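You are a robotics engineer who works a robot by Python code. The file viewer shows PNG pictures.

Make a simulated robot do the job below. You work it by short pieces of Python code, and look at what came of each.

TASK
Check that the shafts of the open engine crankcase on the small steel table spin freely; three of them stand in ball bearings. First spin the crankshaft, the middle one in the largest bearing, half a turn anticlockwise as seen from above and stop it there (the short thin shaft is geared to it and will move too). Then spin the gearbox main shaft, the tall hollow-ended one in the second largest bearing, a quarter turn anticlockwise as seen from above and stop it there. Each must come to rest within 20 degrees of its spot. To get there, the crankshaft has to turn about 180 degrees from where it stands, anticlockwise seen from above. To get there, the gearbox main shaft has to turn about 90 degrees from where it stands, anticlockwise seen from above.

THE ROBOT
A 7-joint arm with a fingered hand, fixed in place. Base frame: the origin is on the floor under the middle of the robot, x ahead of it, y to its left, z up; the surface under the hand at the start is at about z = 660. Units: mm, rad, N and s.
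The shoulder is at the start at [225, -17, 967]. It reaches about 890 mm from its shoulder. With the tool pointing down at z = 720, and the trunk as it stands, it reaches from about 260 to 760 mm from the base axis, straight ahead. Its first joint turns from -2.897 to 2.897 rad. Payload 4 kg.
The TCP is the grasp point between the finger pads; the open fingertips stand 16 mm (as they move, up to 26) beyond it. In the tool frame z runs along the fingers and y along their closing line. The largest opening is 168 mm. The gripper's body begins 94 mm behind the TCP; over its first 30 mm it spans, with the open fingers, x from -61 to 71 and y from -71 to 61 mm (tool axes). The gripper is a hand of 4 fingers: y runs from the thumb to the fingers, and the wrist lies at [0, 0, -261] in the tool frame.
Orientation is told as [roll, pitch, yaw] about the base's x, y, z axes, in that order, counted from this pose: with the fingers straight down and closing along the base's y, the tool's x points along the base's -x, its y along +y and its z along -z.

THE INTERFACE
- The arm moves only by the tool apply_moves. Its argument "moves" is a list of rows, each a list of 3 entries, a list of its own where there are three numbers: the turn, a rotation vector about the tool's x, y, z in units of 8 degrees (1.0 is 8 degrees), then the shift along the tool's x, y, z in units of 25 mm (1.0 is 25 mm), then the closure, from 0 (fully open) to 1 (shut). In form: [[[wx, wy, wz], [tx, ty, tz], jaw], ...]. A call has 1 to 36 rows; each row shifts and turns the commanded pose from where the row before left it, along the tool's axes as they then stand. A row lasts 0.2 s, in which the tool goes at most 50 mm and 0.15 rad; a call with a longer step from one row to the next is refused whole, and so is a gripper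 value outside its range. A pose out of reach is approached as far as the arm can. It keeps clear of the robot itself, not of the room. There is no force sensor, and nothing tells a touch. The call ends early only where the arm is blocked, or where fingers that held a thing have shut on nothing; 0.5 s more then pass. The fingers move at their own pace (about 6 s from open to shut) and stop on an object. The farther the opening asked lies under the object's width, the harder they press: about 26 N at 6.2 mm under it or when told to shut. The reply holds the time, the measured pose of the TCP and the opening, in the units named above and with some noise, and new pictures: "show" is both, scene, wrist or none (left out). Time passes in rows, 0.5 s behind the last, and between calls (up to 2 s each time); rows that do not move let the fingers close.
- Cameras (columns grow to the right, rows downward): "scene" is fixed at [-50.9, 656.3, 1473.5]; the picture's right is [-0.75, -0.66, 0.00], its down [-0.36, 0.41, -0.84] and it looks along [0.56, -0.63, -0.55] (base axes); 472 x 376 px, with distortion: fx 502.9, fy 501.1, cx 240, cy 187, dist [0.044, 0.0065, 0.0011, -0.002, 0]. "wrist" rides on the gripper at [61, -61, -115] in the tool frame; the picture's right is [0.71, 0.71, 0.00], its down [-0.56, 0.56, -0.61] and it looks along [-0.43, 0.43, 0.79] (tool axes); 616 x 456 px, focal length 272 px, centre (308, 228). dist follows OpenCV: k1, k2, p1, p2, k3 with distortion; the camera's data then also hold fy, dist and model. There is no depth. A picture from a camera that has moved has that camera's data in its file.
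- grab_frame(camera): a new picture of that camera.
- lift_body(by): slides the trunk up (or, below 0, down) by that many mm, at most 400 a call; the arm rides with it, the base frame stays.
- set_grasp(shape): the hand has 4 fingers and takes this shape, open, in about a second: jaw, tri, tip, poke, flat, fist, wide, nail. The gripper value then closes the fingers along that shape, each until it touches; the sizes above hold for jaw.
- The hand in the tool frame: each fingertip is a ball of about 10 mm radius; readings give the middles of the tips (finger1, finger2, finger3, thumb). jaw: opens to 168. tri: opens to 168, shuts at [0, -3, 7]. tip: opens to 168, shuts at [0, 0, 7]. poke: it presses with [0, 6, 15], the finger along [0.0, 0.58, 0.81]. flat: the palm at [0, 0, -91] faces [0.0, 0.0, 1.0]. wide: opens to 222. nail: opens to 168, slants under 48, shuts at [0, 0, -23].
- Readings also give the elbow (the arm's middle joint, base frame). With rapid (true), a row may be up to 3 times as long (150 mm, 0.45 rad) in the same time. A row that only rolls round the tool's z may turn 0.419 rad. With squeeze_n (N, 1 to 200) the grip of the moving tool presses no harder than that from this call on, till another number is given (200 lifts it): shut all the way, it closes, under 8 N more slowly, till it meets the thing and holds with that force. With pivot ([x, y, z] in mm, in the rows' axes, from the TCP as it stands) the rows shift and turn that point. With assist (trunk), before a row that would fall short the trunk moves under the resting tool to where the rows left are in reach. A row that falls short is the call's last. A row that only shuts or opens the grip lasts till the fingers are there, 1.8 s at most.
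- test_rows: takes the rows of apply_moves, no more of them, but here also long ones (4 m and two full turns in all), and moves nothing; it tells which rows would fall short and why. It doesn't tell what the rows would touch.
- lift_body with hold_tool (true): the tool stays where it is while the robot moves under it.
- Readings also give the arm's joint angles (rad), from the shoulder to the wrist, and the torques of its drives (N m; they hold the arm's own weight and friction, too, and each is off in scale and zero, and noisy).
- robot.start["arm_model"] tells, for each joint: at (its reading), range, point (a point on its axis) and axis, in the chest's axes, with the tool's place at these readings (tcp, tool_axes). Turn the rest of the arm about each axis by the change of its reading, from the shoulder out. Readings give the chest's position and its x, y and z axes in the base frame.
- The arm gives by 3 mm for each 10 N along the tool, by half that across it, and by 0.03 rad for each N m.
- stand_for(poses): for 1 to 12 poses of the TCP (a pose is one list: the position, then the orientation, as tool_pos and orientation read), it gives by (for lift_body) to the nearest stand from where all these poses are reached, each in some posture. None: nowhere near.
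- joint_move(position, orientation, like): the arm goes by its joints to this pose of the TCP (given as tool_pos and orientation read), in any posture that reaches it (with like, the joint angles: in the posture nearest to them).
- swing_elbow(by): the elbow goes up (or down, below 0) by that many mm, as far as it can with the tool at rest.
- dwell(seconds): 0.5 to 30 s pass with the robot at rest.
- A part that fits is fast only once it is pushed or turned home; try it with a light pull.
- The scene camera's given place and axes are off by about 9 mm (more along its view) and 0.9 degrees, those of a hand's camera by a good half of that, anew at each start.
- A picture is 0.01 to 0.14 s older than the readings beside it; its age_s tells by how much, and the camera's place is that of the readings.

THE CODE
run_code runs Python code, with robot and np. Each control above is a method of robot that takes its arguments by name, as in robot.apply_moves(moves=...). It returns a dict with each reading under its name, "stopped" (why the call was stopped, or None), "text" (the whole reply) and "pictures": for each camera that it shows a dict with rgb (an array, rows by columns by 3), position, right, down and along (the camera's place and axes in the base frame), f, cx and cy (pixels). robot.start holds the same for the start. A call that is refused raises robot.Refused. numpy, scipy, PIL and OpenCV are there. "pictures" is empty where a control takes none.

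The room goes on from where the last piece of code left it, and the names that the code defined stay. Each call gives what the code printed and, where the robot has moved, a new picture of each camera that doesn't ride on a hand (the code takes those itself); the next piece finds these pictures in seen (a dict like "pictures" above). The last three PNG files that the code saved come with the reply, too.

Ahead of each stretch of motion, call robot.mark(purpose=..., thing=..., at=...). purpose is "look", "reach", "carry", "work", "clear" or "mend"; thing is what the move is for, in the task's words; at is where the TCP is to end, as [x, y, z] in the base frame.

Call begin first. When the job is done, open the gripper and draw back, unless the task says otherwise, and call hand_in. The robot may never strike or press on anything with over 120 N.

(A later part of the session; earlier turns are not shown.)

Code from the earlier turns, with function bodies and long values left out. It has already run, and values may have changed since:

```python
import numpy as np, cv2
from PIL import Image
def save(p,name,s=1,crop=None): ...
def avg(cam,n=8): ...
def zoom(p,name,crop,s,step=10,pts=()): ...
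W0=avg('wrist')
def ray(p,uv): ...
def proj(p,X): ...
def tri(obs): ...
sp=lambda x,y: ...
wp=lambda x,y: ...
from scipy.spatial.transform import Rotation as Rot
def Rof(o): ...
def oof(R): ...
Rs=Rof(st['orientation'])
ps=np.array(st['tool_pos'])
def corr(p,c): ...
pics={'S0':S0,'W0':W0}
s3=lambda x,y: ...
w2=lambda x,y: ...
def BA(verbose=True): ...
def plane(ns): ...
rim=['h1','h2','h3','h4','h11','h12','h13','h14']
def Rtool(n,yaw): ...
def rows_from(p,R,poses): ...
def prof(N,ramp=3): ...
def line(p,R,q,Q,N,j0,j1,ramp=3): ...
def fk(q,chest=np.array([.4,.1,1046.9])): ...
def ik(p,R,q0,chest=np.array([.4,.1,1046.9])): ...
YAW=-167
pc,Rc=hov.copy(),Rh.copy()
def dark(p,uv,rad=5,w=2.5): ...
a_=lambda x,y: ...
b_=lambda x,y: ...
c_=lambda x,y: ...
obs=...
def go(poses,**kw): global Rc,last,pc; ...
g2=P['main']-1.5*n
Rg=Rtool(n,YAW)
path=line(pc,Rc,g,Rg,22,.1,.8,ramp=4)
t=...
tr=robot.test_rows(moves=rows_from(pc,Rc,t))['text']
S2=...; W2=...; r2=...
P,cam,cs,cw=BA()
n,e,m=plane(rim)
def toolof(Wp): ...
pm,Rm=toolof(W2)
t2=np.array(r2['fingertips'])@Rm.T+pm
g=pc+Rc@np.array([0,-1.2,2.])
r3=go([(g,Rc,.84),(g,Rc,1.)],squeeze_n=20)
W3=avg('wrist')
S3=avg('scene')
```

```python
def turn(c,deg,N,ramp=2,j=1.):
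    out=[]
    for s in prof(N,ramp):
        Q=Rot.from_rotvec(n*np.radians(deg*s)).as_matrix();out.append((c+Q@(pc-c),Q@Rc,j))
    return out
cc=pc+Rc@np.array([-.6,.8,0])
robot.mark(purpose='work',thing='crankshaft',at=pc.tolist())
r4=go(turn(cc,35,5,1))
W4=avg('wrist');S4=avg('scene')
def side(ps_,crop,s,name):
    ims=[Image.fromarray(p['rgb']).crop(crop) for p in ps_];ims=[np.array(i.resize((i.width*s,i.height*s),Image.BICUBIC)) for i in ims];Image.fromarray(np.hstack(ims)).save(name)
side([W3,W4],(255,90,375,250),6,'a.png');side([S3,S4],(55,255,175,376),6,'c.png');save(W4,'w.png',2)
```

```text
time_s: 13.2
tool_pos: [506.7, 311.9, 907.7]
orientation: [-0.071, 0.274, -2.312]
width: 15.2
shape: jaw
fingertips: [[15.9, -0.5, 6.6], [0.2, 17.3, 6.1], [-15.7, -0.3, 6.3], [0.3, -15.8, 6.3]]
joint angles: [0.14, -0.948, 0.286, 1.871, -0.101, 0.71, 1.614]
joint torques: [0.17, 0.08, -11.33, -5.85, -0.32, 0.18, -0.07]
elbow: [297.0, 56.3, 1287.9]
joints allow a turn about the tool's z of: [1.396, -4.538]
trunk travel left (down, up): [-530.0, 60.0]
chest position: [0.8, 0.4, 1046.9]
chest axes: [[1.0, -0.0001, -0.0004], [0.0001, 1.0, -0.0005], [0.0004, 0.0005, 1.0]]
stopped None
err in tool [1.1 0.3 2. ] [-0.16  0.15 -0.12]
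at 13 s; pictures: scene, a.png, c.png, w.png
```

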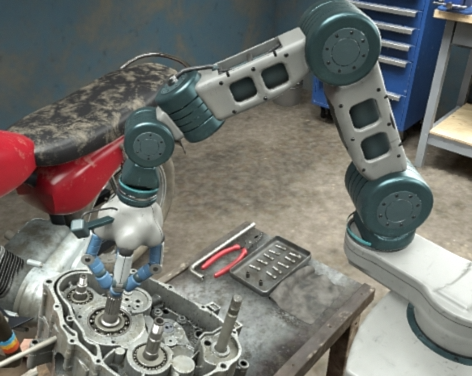

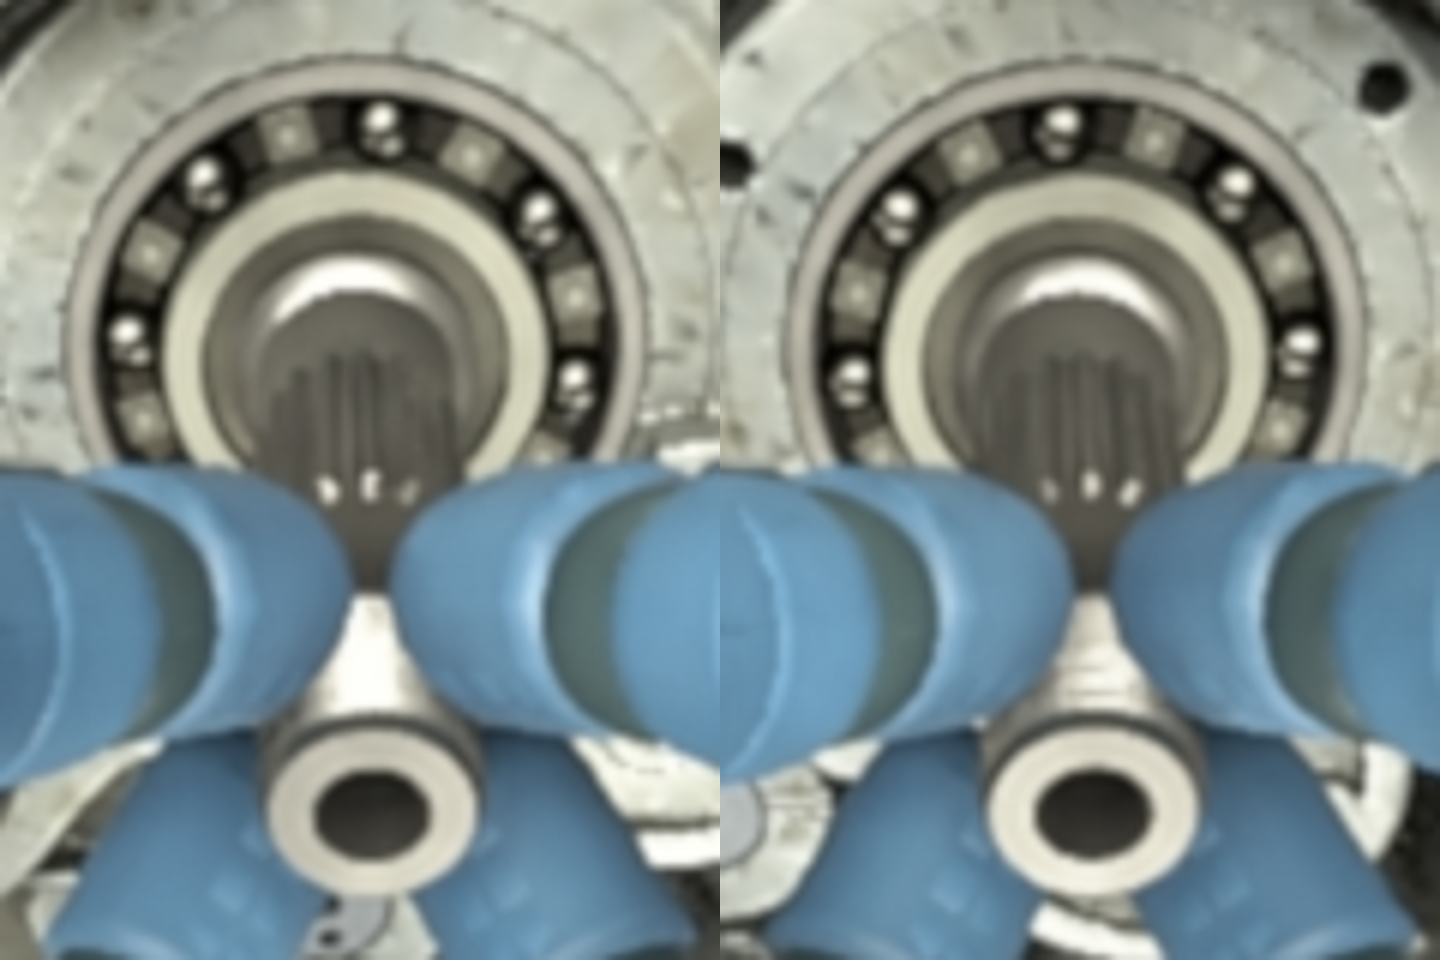

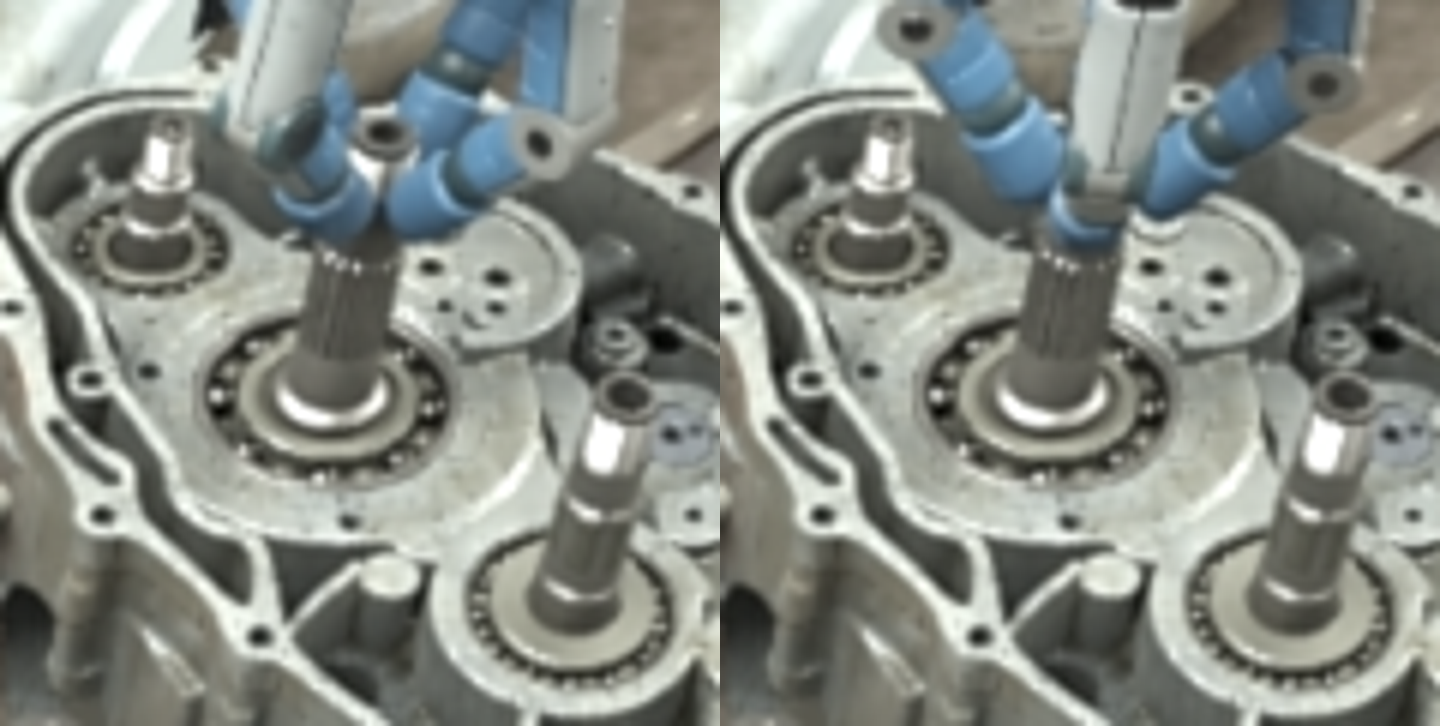

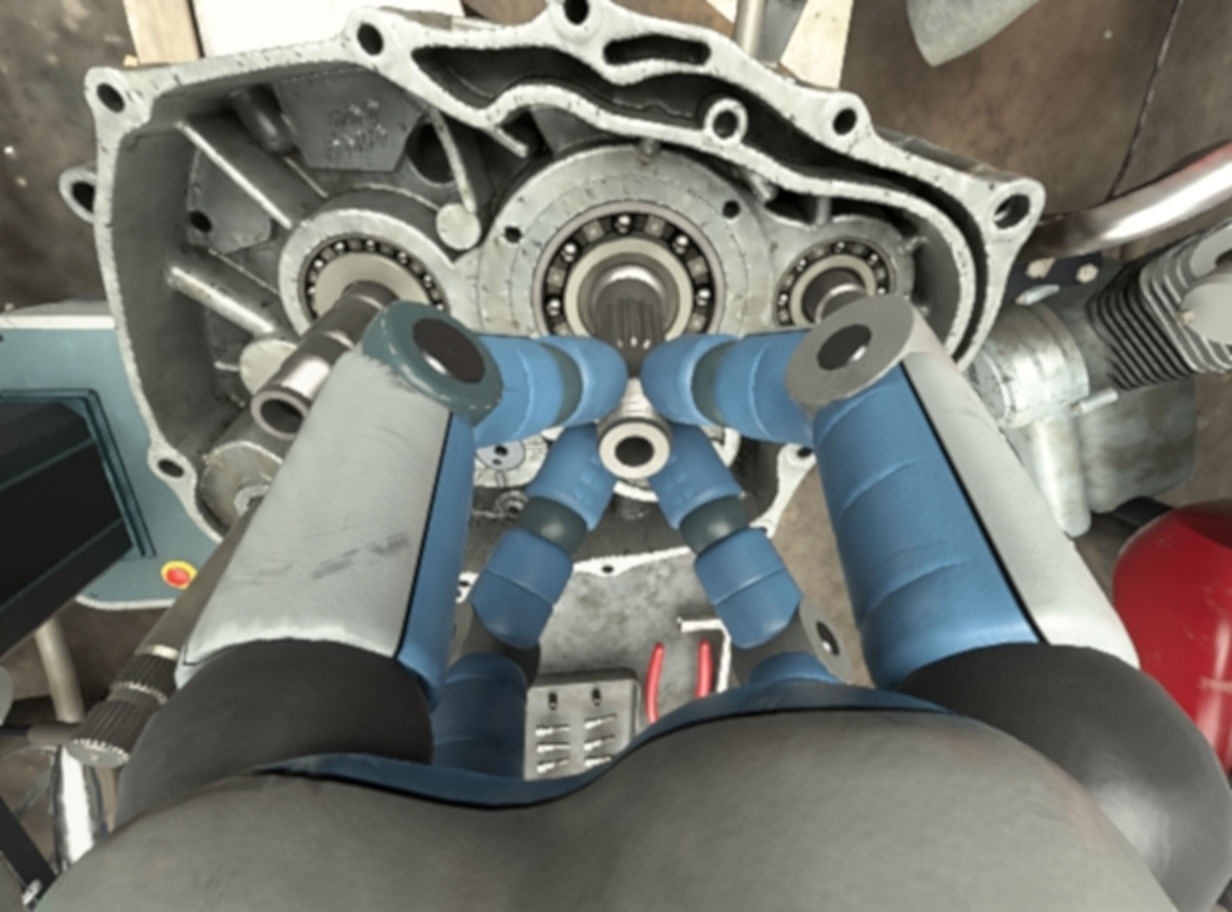

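```python
robot.mark(purpose='work',thing='crankshaft',at=pc.tolist())
r5=go(turn(cc,145,18,2))
W5=avg('wrist');S5=avg('scene')
print('turned',np.degrees(Rot.from_matrix(Rof(r4['orientation'])@Rof(r3['orientation']).T).as_rotvec()@n+Rot.from_matrix(Rof(r5['orientation'])@Rof(r4['orientation']).T).as_rotvec()@n))
side([W3,W5],(255,90,375,250),6,'a.png');side([S3,S5],(55,255,175,376),6,'c.png');zoom(W5,'w.png',(0,0,616,456),2,step=50,pts=[proj(corr(W5,cw),v) for v in P.values()])
```

```text
time_s: 17.0
tool_pos: [506.0, 311.5, 907.8]
orientation: [0.22, -0.182, 0.21]
width: 14.9
shape: jaw
fingertips: [[15.9, -0.5, 6.6], [0.2, 17.3, 6.1], [-17.1, -0.4, 6.6], [0.3, -15.8, 6.3]]
joint angles: [0.26, -1.091, 0.34, 1.794, -0.099, 0.73, -0.892]
joint torques: [1.51, -0.24, -11.72, -4.68, -0.05, 1.05, -0.06]
elbow: [301.4, 46.0, 1281.8]
joints allow a turn about the tool's z of: [4.014, -2.094]
trunk travel left (down, up): [-530.0, 60.0]
chest position: [0.8, 0.5, 1046.9]
chest axes: [[1.0, 0.0002, -0.0004], [-0.0002, 1.0, -0.0006], [0.0004, 0.0006, 1.0]]
stopped None
err in tool [-0.9  2.   1.7] [-0.15 -0.14 -0.18]
turned 179.9734667750508
at 17 s; pictures: scene, a.png, c.png, w.png
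```

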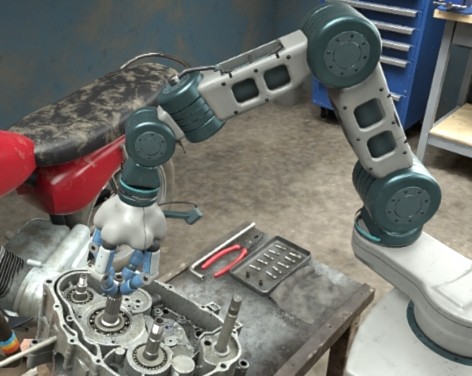

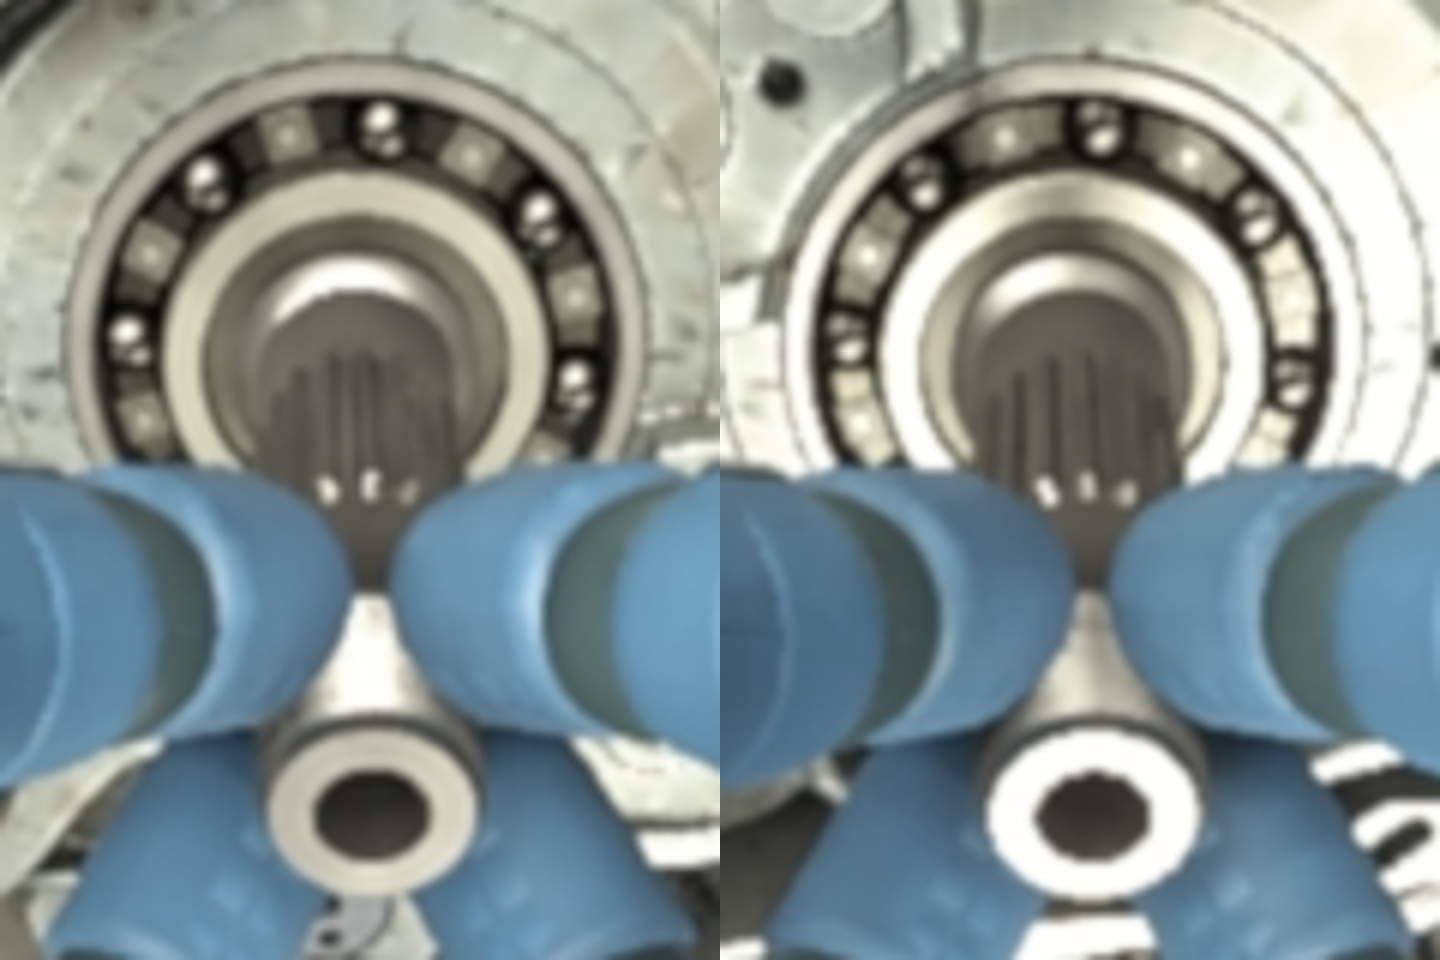

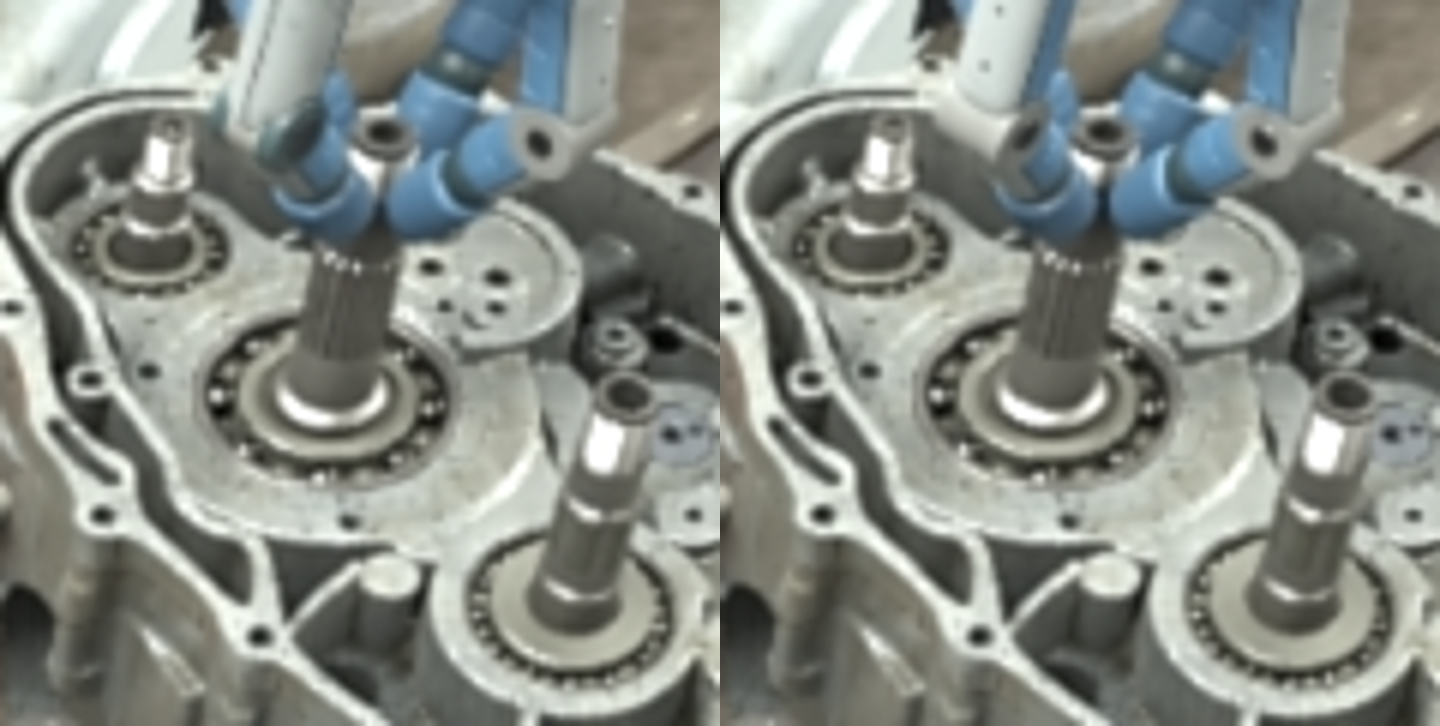

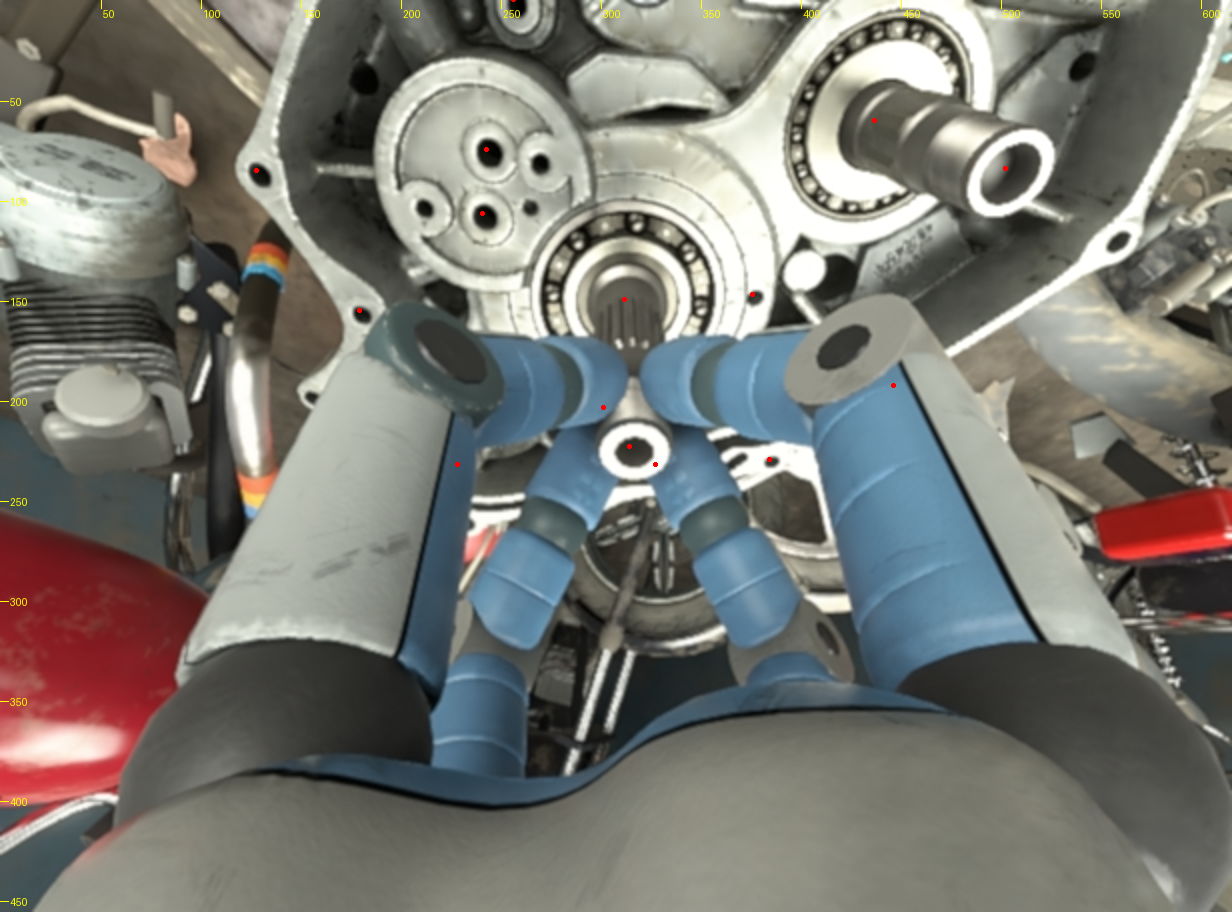

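```python
pics['W4']=W4;pics['W5']=W5
for nm,Wp,ks in(('W4',W4,('h12','h13','h14','h15','h16')),('W5',W5,('h1','h9','h10','h11','h15'))):
    for k in ks:
        u=proj(corr(Wp,cw),P[k]);d=dark(Wp,u,3,3.);print(nm,k,u.round(1),d.round(1));obs.append((nm,k,d,.6))
obs+=[('W4','crank',(255+372/6-.5,90+811/6-.5),.5),('W5','crank',(255+372/6-.5,90+813/6-.5),.5),('W5','main',w2(1010,172),.7),('W4','main',w2(279,414),.8)]
P,cam,cs,cw=BA();n2,e,m=plane(rim);print(n2,P['main']-P['crank'])
held=np.mean([r3['tool_pos'],r4['tool_pos'],r5['tool_pos']]+[toolof(w)[0] for w in(W3,W4,W5)],0)
d=held-P['crank'];off=d-(d@n)*n;print(held,d@n,off,pc)
g2=P['main']+.7*off-3*n
from scipy.interpolate import splprep,splev
def arc(a,b,ha,hb,N,j):
    K=np.array([a,a+n*ha*.75,a+n*ha,a+n*ha+(b+n*hb-a-n*ha)*.3,a+n*ha+(b+n*hb-a-n*ha)*.7,b+n*hb,b+n*hb*.65,b])
    from scipy.interpolate import BSpline
    sp_=BSpline(np.r_[0,0,np.linspace(0,1,len(K)-1),1,1],K,2);u=np.linspace(0,1,500);X=sp_(u);L=np.r_[0,np.cumsum(np.linalg.norm(np.diff(X,axis=0),axis=1))]
    return [(sp_(np.interp(s*L[-1],L,u)),Rc,j) for s in prof(N,3)]
a0=P['crank']+.7*off+((pc-P['crank'])@n)*n
path=[(a0,Rc,.78),(a0,Rc,.78)]+arc(a0,g2,42,50,16,.78)
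for q_,_,_ in path: print(((q_-P['crank'])@Rc).round(0),((q_-P['main'])@Rc).round(0))
t=path+[(g2,Rot.from_rotvec(n*np.radians(a)).as_matrix()@Rc,.78) for a in(30,60,95)]
print(robot.test_rows(moves=rows_from(pc,Rc,t))['text'])
zoom(W5,'a.png',(385,0,545,125),8)
```

```text
W4 h12 [182.   20.5] [183.   16.5]
W4 h13 [284.6   6.2] [288.1   7.3]
W4 h14 [358.9  63.6] [362.3  63.4]
W4 h15 [253.7 117.8] [256.  116.5]
W4 h16 [362.2 105.4] [365.  104.2]
W5 h1 [127.9  85. ] [129.4  86.5]
W5 h9 [242.8  74.2] [243.5  73.5]
W5 h10 [240.7 106.2] [241.9 106.7]
W5 h11 [179.3 154.9] [180.5 156.8]
W5 h15 [375.9 146.9] [376.9 148.5]
cost 42.22527681603299 scene [  5.7 -10.3   8.3] [ 0.81  0.25 -0.41] wrist [-3.5  2.1  3.8] [-0.02 -0.21  0.15]
out W4 h12 [0.6 1.4]
out W4 h13 [-0.3 -1.9]
crank [506.  309.7 913. ] [0.3 0.3 0.9]
main [410.8 308.2 879.5] [0.4 0.5 0.9]
thin [590.2 326.1 875.4] [0.6 0.5 1.3]
kick [342.8 202.6 894.7] [0.6 0.7 1.1]
[-0.12942642 -0.2479317   0.96009305] [-95.19047429  -1.42487498 -33.44488005]
[506.84173933 311.340346   907.83076767] -5.458414957047142 [0.13572809 0.32136527 0.10039128] [505.3611074  308.96814728 908.8666681 ]
[-0.  0.  4.] [-98. -14. -16.]
[-0.  0.  4.] [-98. -14. -16.]
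[-0.  0.  0.] [-98. -14. -20.]
[-0.  0. -7.] [-98. -14. -27.]
[ -0.   0. -18.] [-98. -14. -37.]
[ -0.   0. -32.] [-98. -14. -52.]
[ 11.   2. -37.] [-87. -12. -57.]
[ 25.   4. -35.] [-73. -10. -55.]
[ 39.   6. -34.] [-59.  -8. -54.]
[ 53.   8. -32.] [-45.  -6. -52.]
[ 67.  10. -31.] [-31.  -4. -51.]
[ 81.  12. -29.] [-17.  -2. -49.]
[ 94.  14. -25.] [ -4.  -0. -45.]
[ 98.  14. -13.] [ -0.   0. -32.]
[98. 14.  2.] [ -0.   0. -18.]
[98. 14. 12.] [-0.  0. -8.]
[98. 14. 19.] [-0.  0. -1.]
[98. 14. 23.] [-0.  0.  3.]
every row is in reach
fingertips at the last pose, as now bent (base frame): [[418.0, 296.0, 868.0], [396.0, 306.0, 867.0], [407.0, 327.0, 874.0], [427.0, 315.0, 874.0]]
at 17 s; pictures: scene, a.png
```

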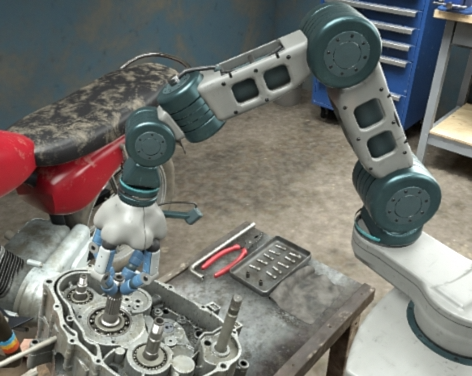

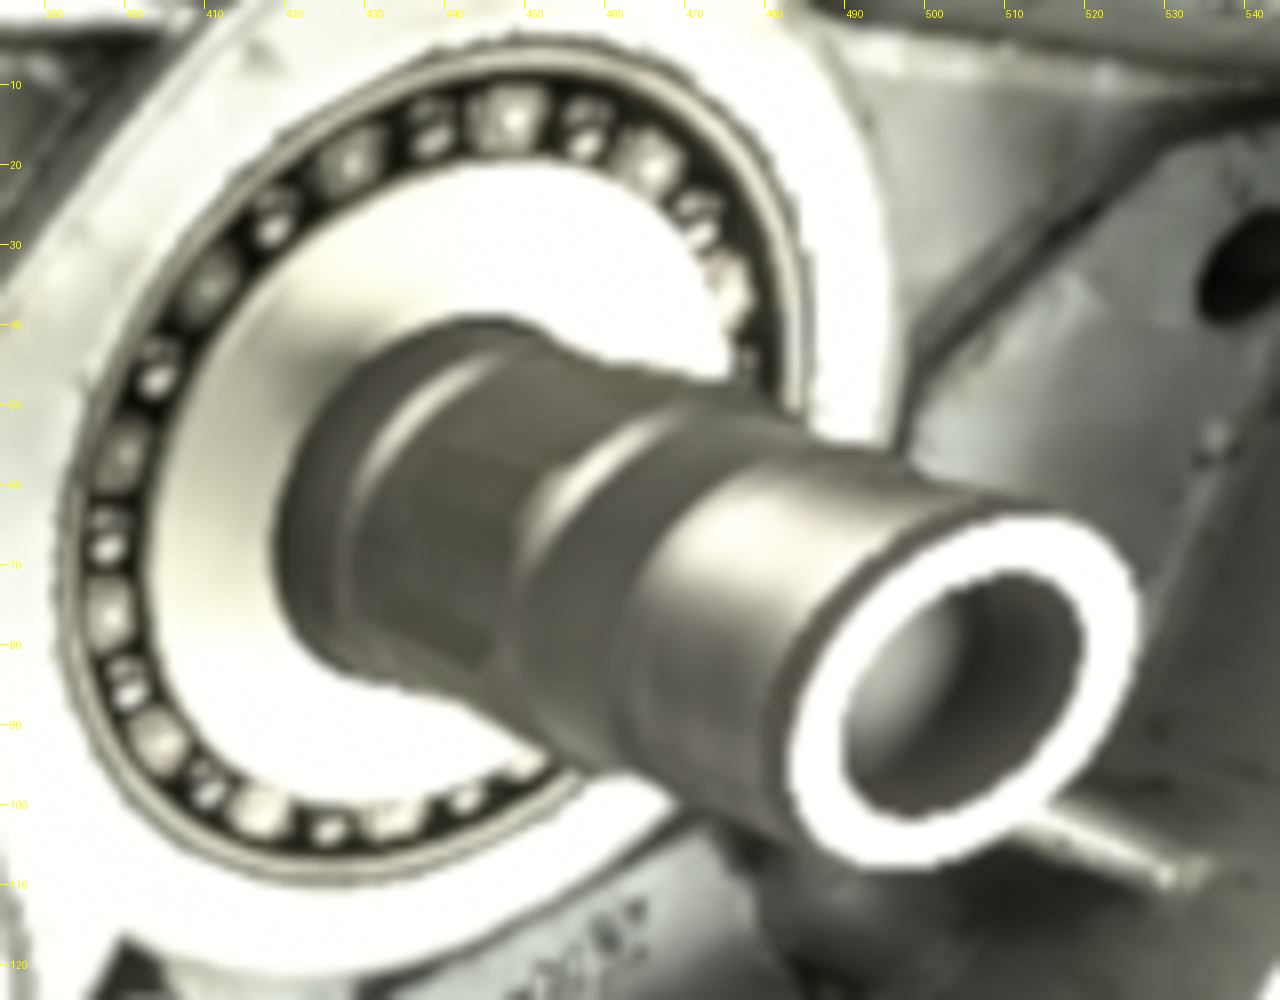

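```python
robot.mark(purpose='clear',thing='crankshaft',at=a0.tolist())
r6=go([(a0,Rc,1.),(a0,Rc,.78)])
W6=avg('wrist');S6=avg('scene')
side([W5,W6],(255,90,375,250),6,'a.png')
```

```text
time_s: 18.3
tool_pos: [506.2, 311.7, 909.9]
orientation: [0.219, -0.18, 0.204]
width: 37.0
shape: jaw
fingertips: [[27.8, -0.8, 5.6], [1.0, 27.4, 6.7], [-27.8, -0.4, 6.7], [-0.2, -28.0, 6.8]]
joint angles: [0.257, -1.086, 0.342, 1.787, -0.099, 0.738, -0.887]
joint torques: [-0.28, -0.38, -11.8, -6.03, -0.07, -0.32, 0.04]
elbow: [299.8, 47.6, 1280.2]
joints allow a turn about the tool's z of: [4.014, -2.094]
trunk travel left (down, up): [-530.0, 60.0]
chest position: [0.4, 0.1, 1046.9]
chest axes: [[1.0, -0.0002, 0.0], [0.0002, 1.0, -0.0001], [0.0, 0.0001, 1.0]]
stopped None
err in tool [ 0.1  1.  -0.2] [-0.03 -0.1   0.17]
at 18 s; pictures: scene, a.png
```

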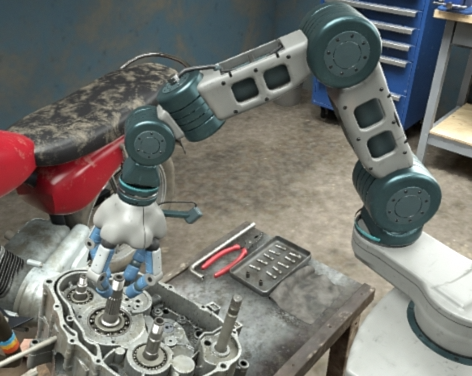

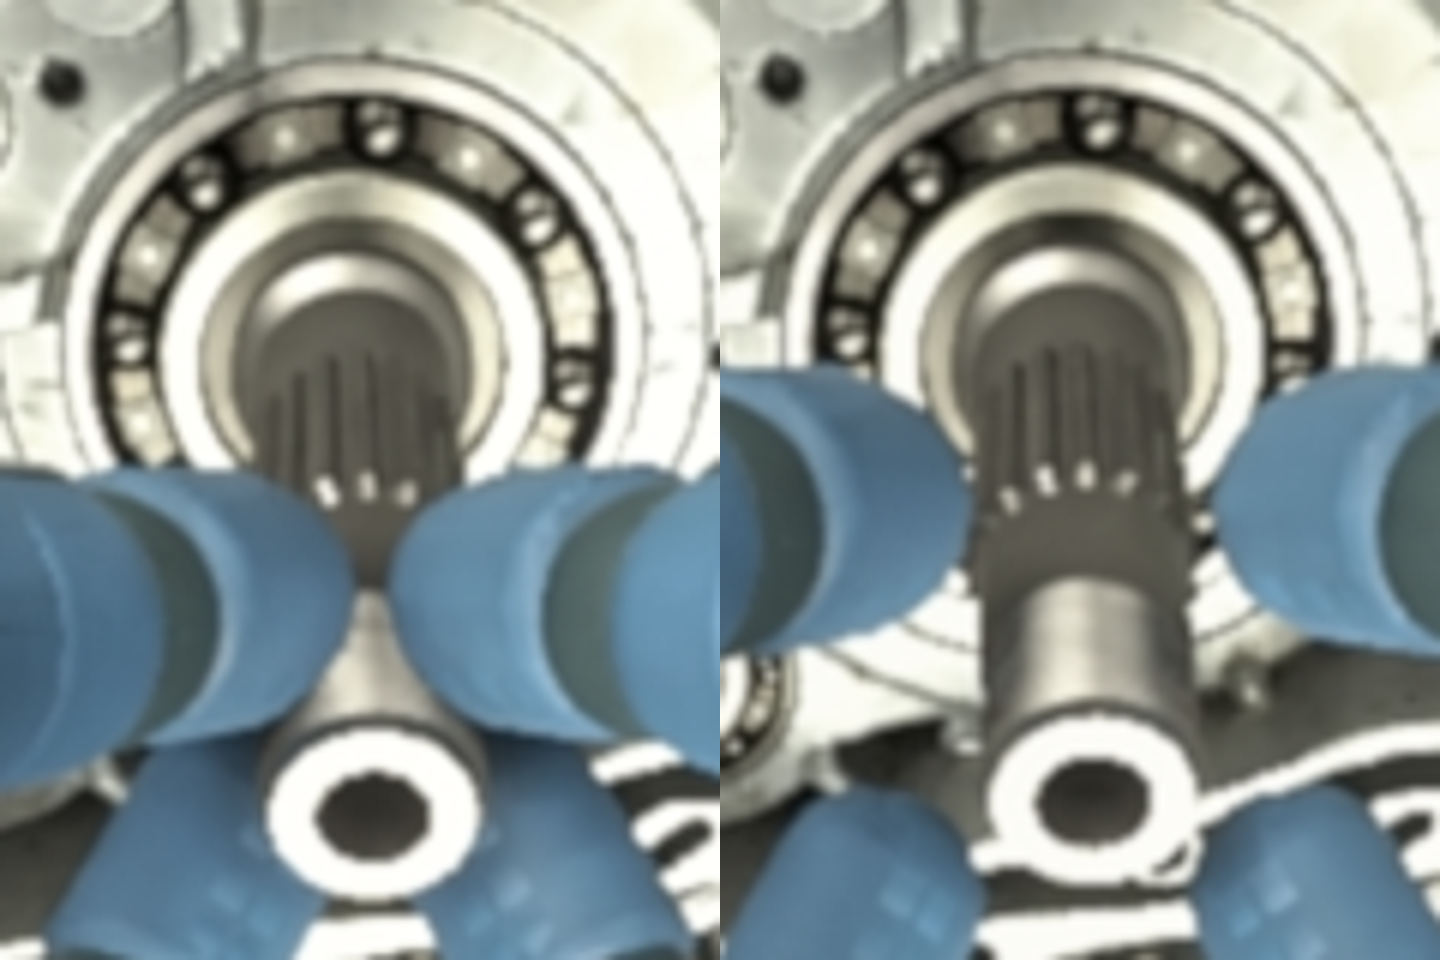

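```python
g2=P['main']+.7*off-4*n
robot.mark(purpose='reach',thing='gearbox main shaft',at=g2.tolist())
r7=go(arc(a0,g2,45,54,17,.78))
W7=avg('wrist');S7=avg('scene')
side([W6,W7],(255,90,375,260),6,'a.png');zoom(S7,'c.png',(60,230,260,376),6);save(W7,'w.png',2)
```

```text
time_s: 22.0
tool_pos: [412.3, 312.1, 874.7]
orientation: [0.219, -0.18, 0.204]
width: 36.8
shape: jaw
fingertips: [[27.8, -0.8, 5.6], [1.0, 27.4, 6.7], [-27.8, -0.4, 6.7], [-0.2, -28.0, 6.8]]
joint angles: [0.3, -1.368, 0.25, 2.058, -0.01, 0.553, -0.719]
joint torques: [-0.05, -0.19, -10.63, -5.36, 0.06, -0.43, 0.03]
elbow: [267.8, 37.8, 1289.5]
joints allow a turn about the tool's z of: [3.665, -2.269]
trunk travel left (down, up): [-530.0, 60.0]
chest position: [0.5, 0.2, 1046.6]
chest axes: [[1.0, 0.0, -0.0001], [0.0, 1.0, -0.0002], [0.0001, 0.0002, 1.0]]
stopped None
err in tool [-1.2  2.1  1.8] [-0.03 -0.1   0.17]
at 22 s; pictures: scene, a.png, c.png, w.png
```

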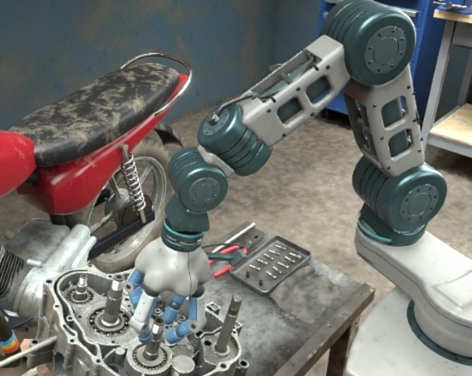

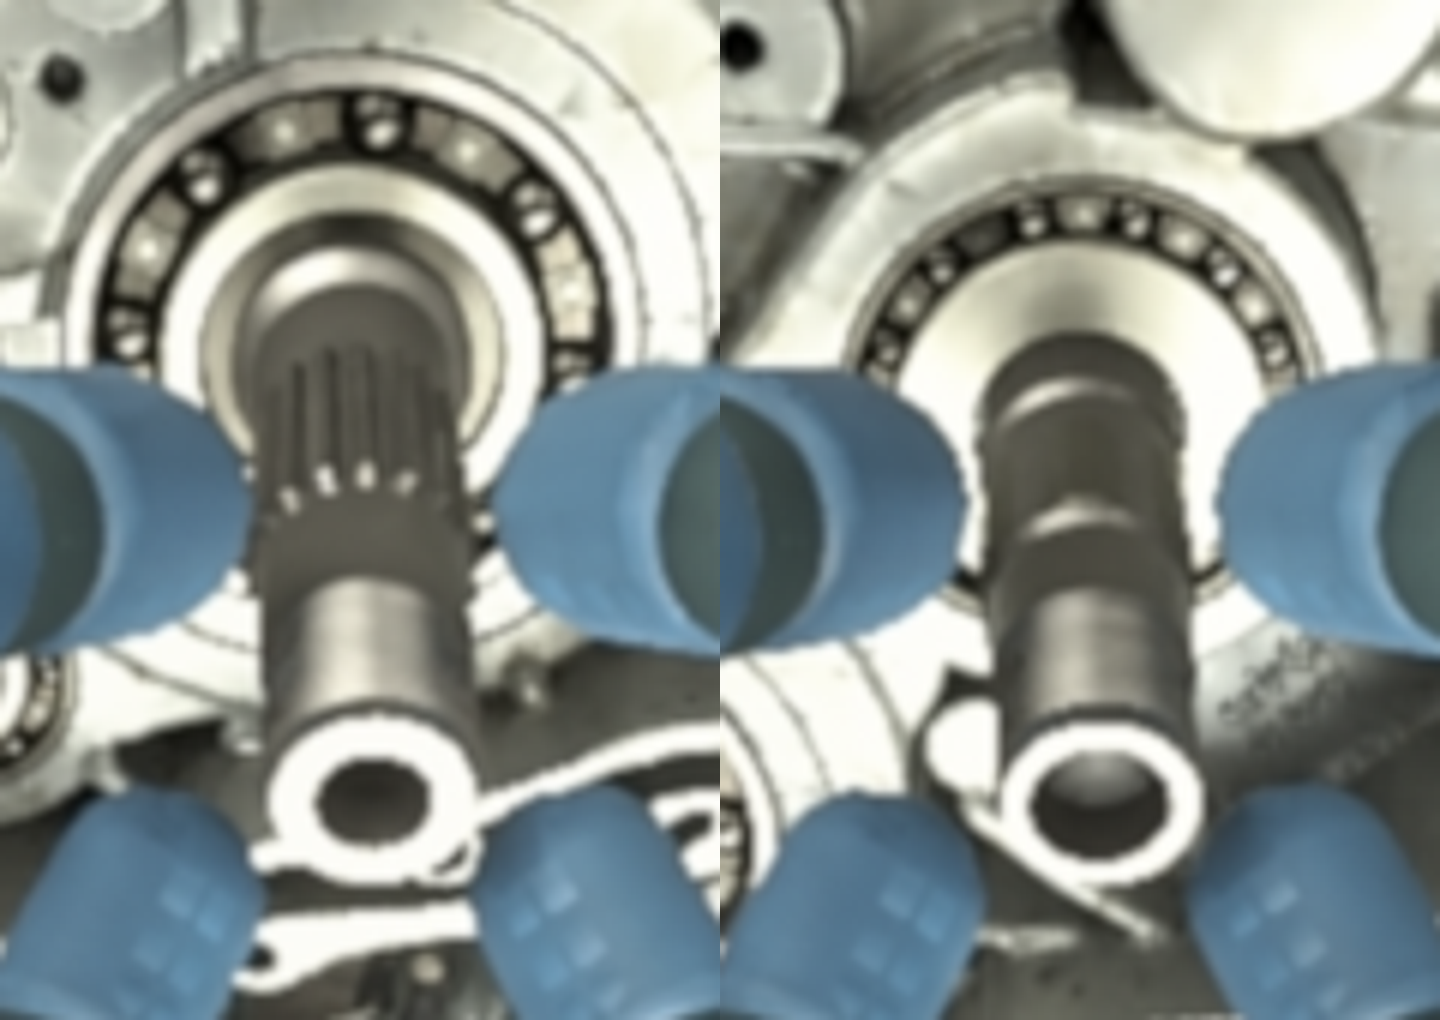

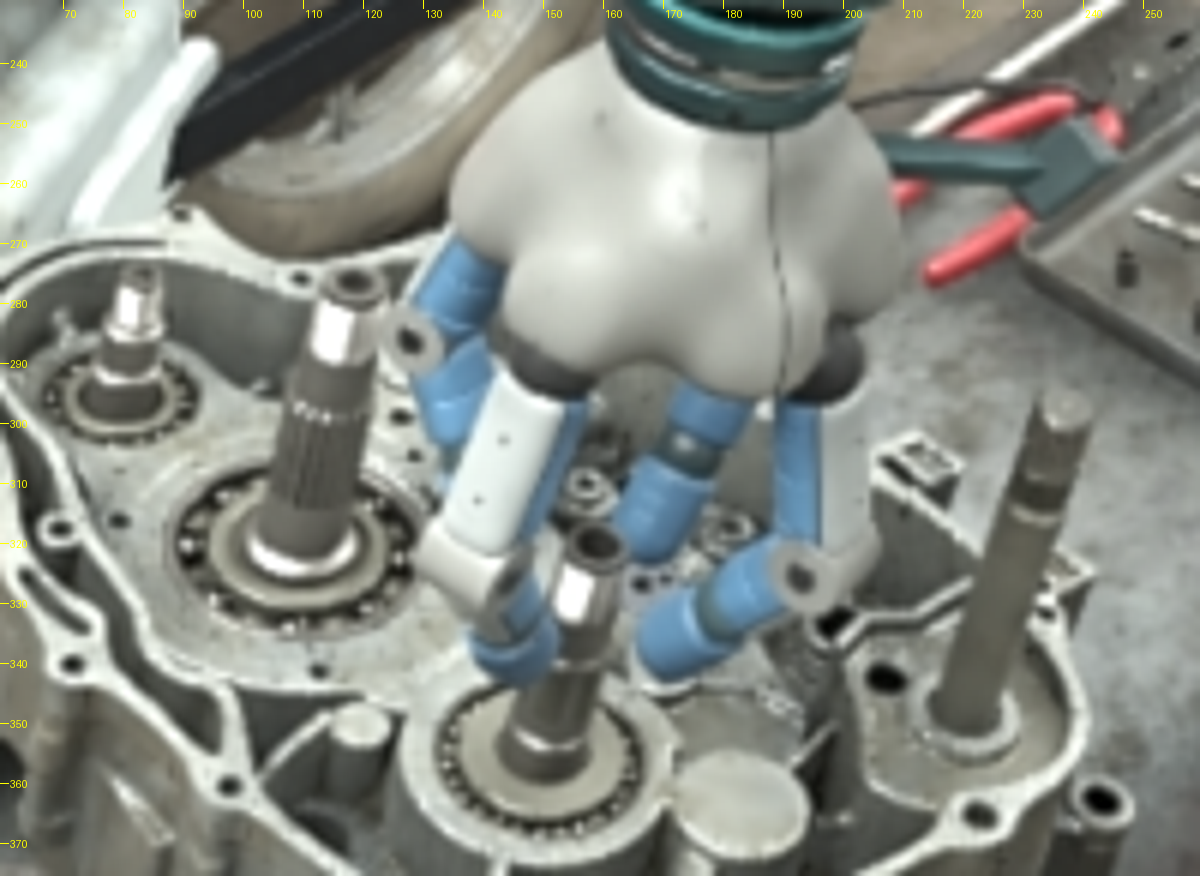

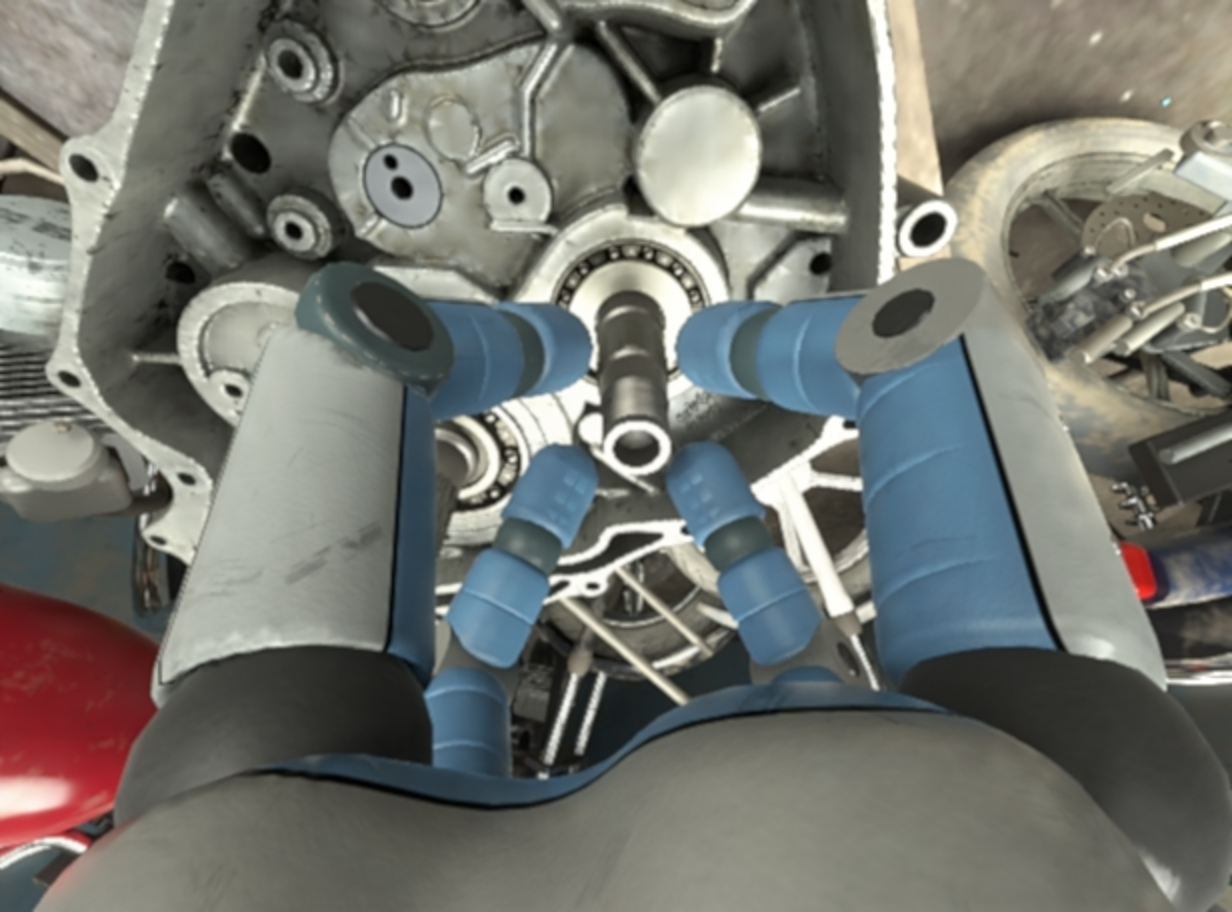

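```python
W7=avg('wrist',24)
g2=pc+Rc@np.array([.5,.3,0])
robot.mark(purpose='reach',thing='gearbox main shaft',at=g2.tolist())
r8=go([(g2,Rc,.82),(g2,Rc,1.)],squeeze_n=20)
W8=avg('wrist',24);S8=avg('scene',24)
def enh(ps_,crop,s,name,lo=50,hi=115):
    ims=[np.clip((p['rgb'][crop[1]:crop[3],crop[0]:crop[2]].astype(float)-lo)/(hi-lo)*255,0,255).astype(np.uint8) for p in ps_]
    Image.fromarray(np.hstack([cv2.resize(i,None,fx=s,fy=s,interpolation=cv2.INTER_CUBIC) for i in ims])).save(name)
enh([W7,W8],(290,138,342,198),13,'a.png');side([W7,W8],(255,90,375,260),6,'b.png')
```

```text
time_s: 23.2
tool_pos: [411.9, 311.5, 874.7]
orientation: [0.219, -0.18, 0.204]
width: 29.8
shape: jaw
fingertips: [[16.6, 0.0, 3.6], [-0.2, 16.2, 3.0], [-16.3, -0.3, 1.7], [0.2, -17.2, 2.2]]
joint angles: [0.3, -1.368, 0.251, 2.058, -0.01, 0.552, -0.717]
joint torques: [0.57, 0.21, -10.54, -5.59, 0.23, -0.09, 0.03]
elbow: [266.5, 37.1, 1291.2]
joints allow a turn about the tool's z of: [3.665, -2.269]
trunk travel left (down, up): [-530.0, 60.0]
chest position: [0.5, 0.3, 1046.6]
chest axes: [[1.0, 0.0002, -0.0001], [-0.0002, 1.0, -0.0003], [0.0001, 0.0003, 1.0]]
stopped None
err in tool [-1.2  1.3  1.6] [-0.03 -0.1   0.17]
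at 23 s; pictures: scene, a.png, b.png
```

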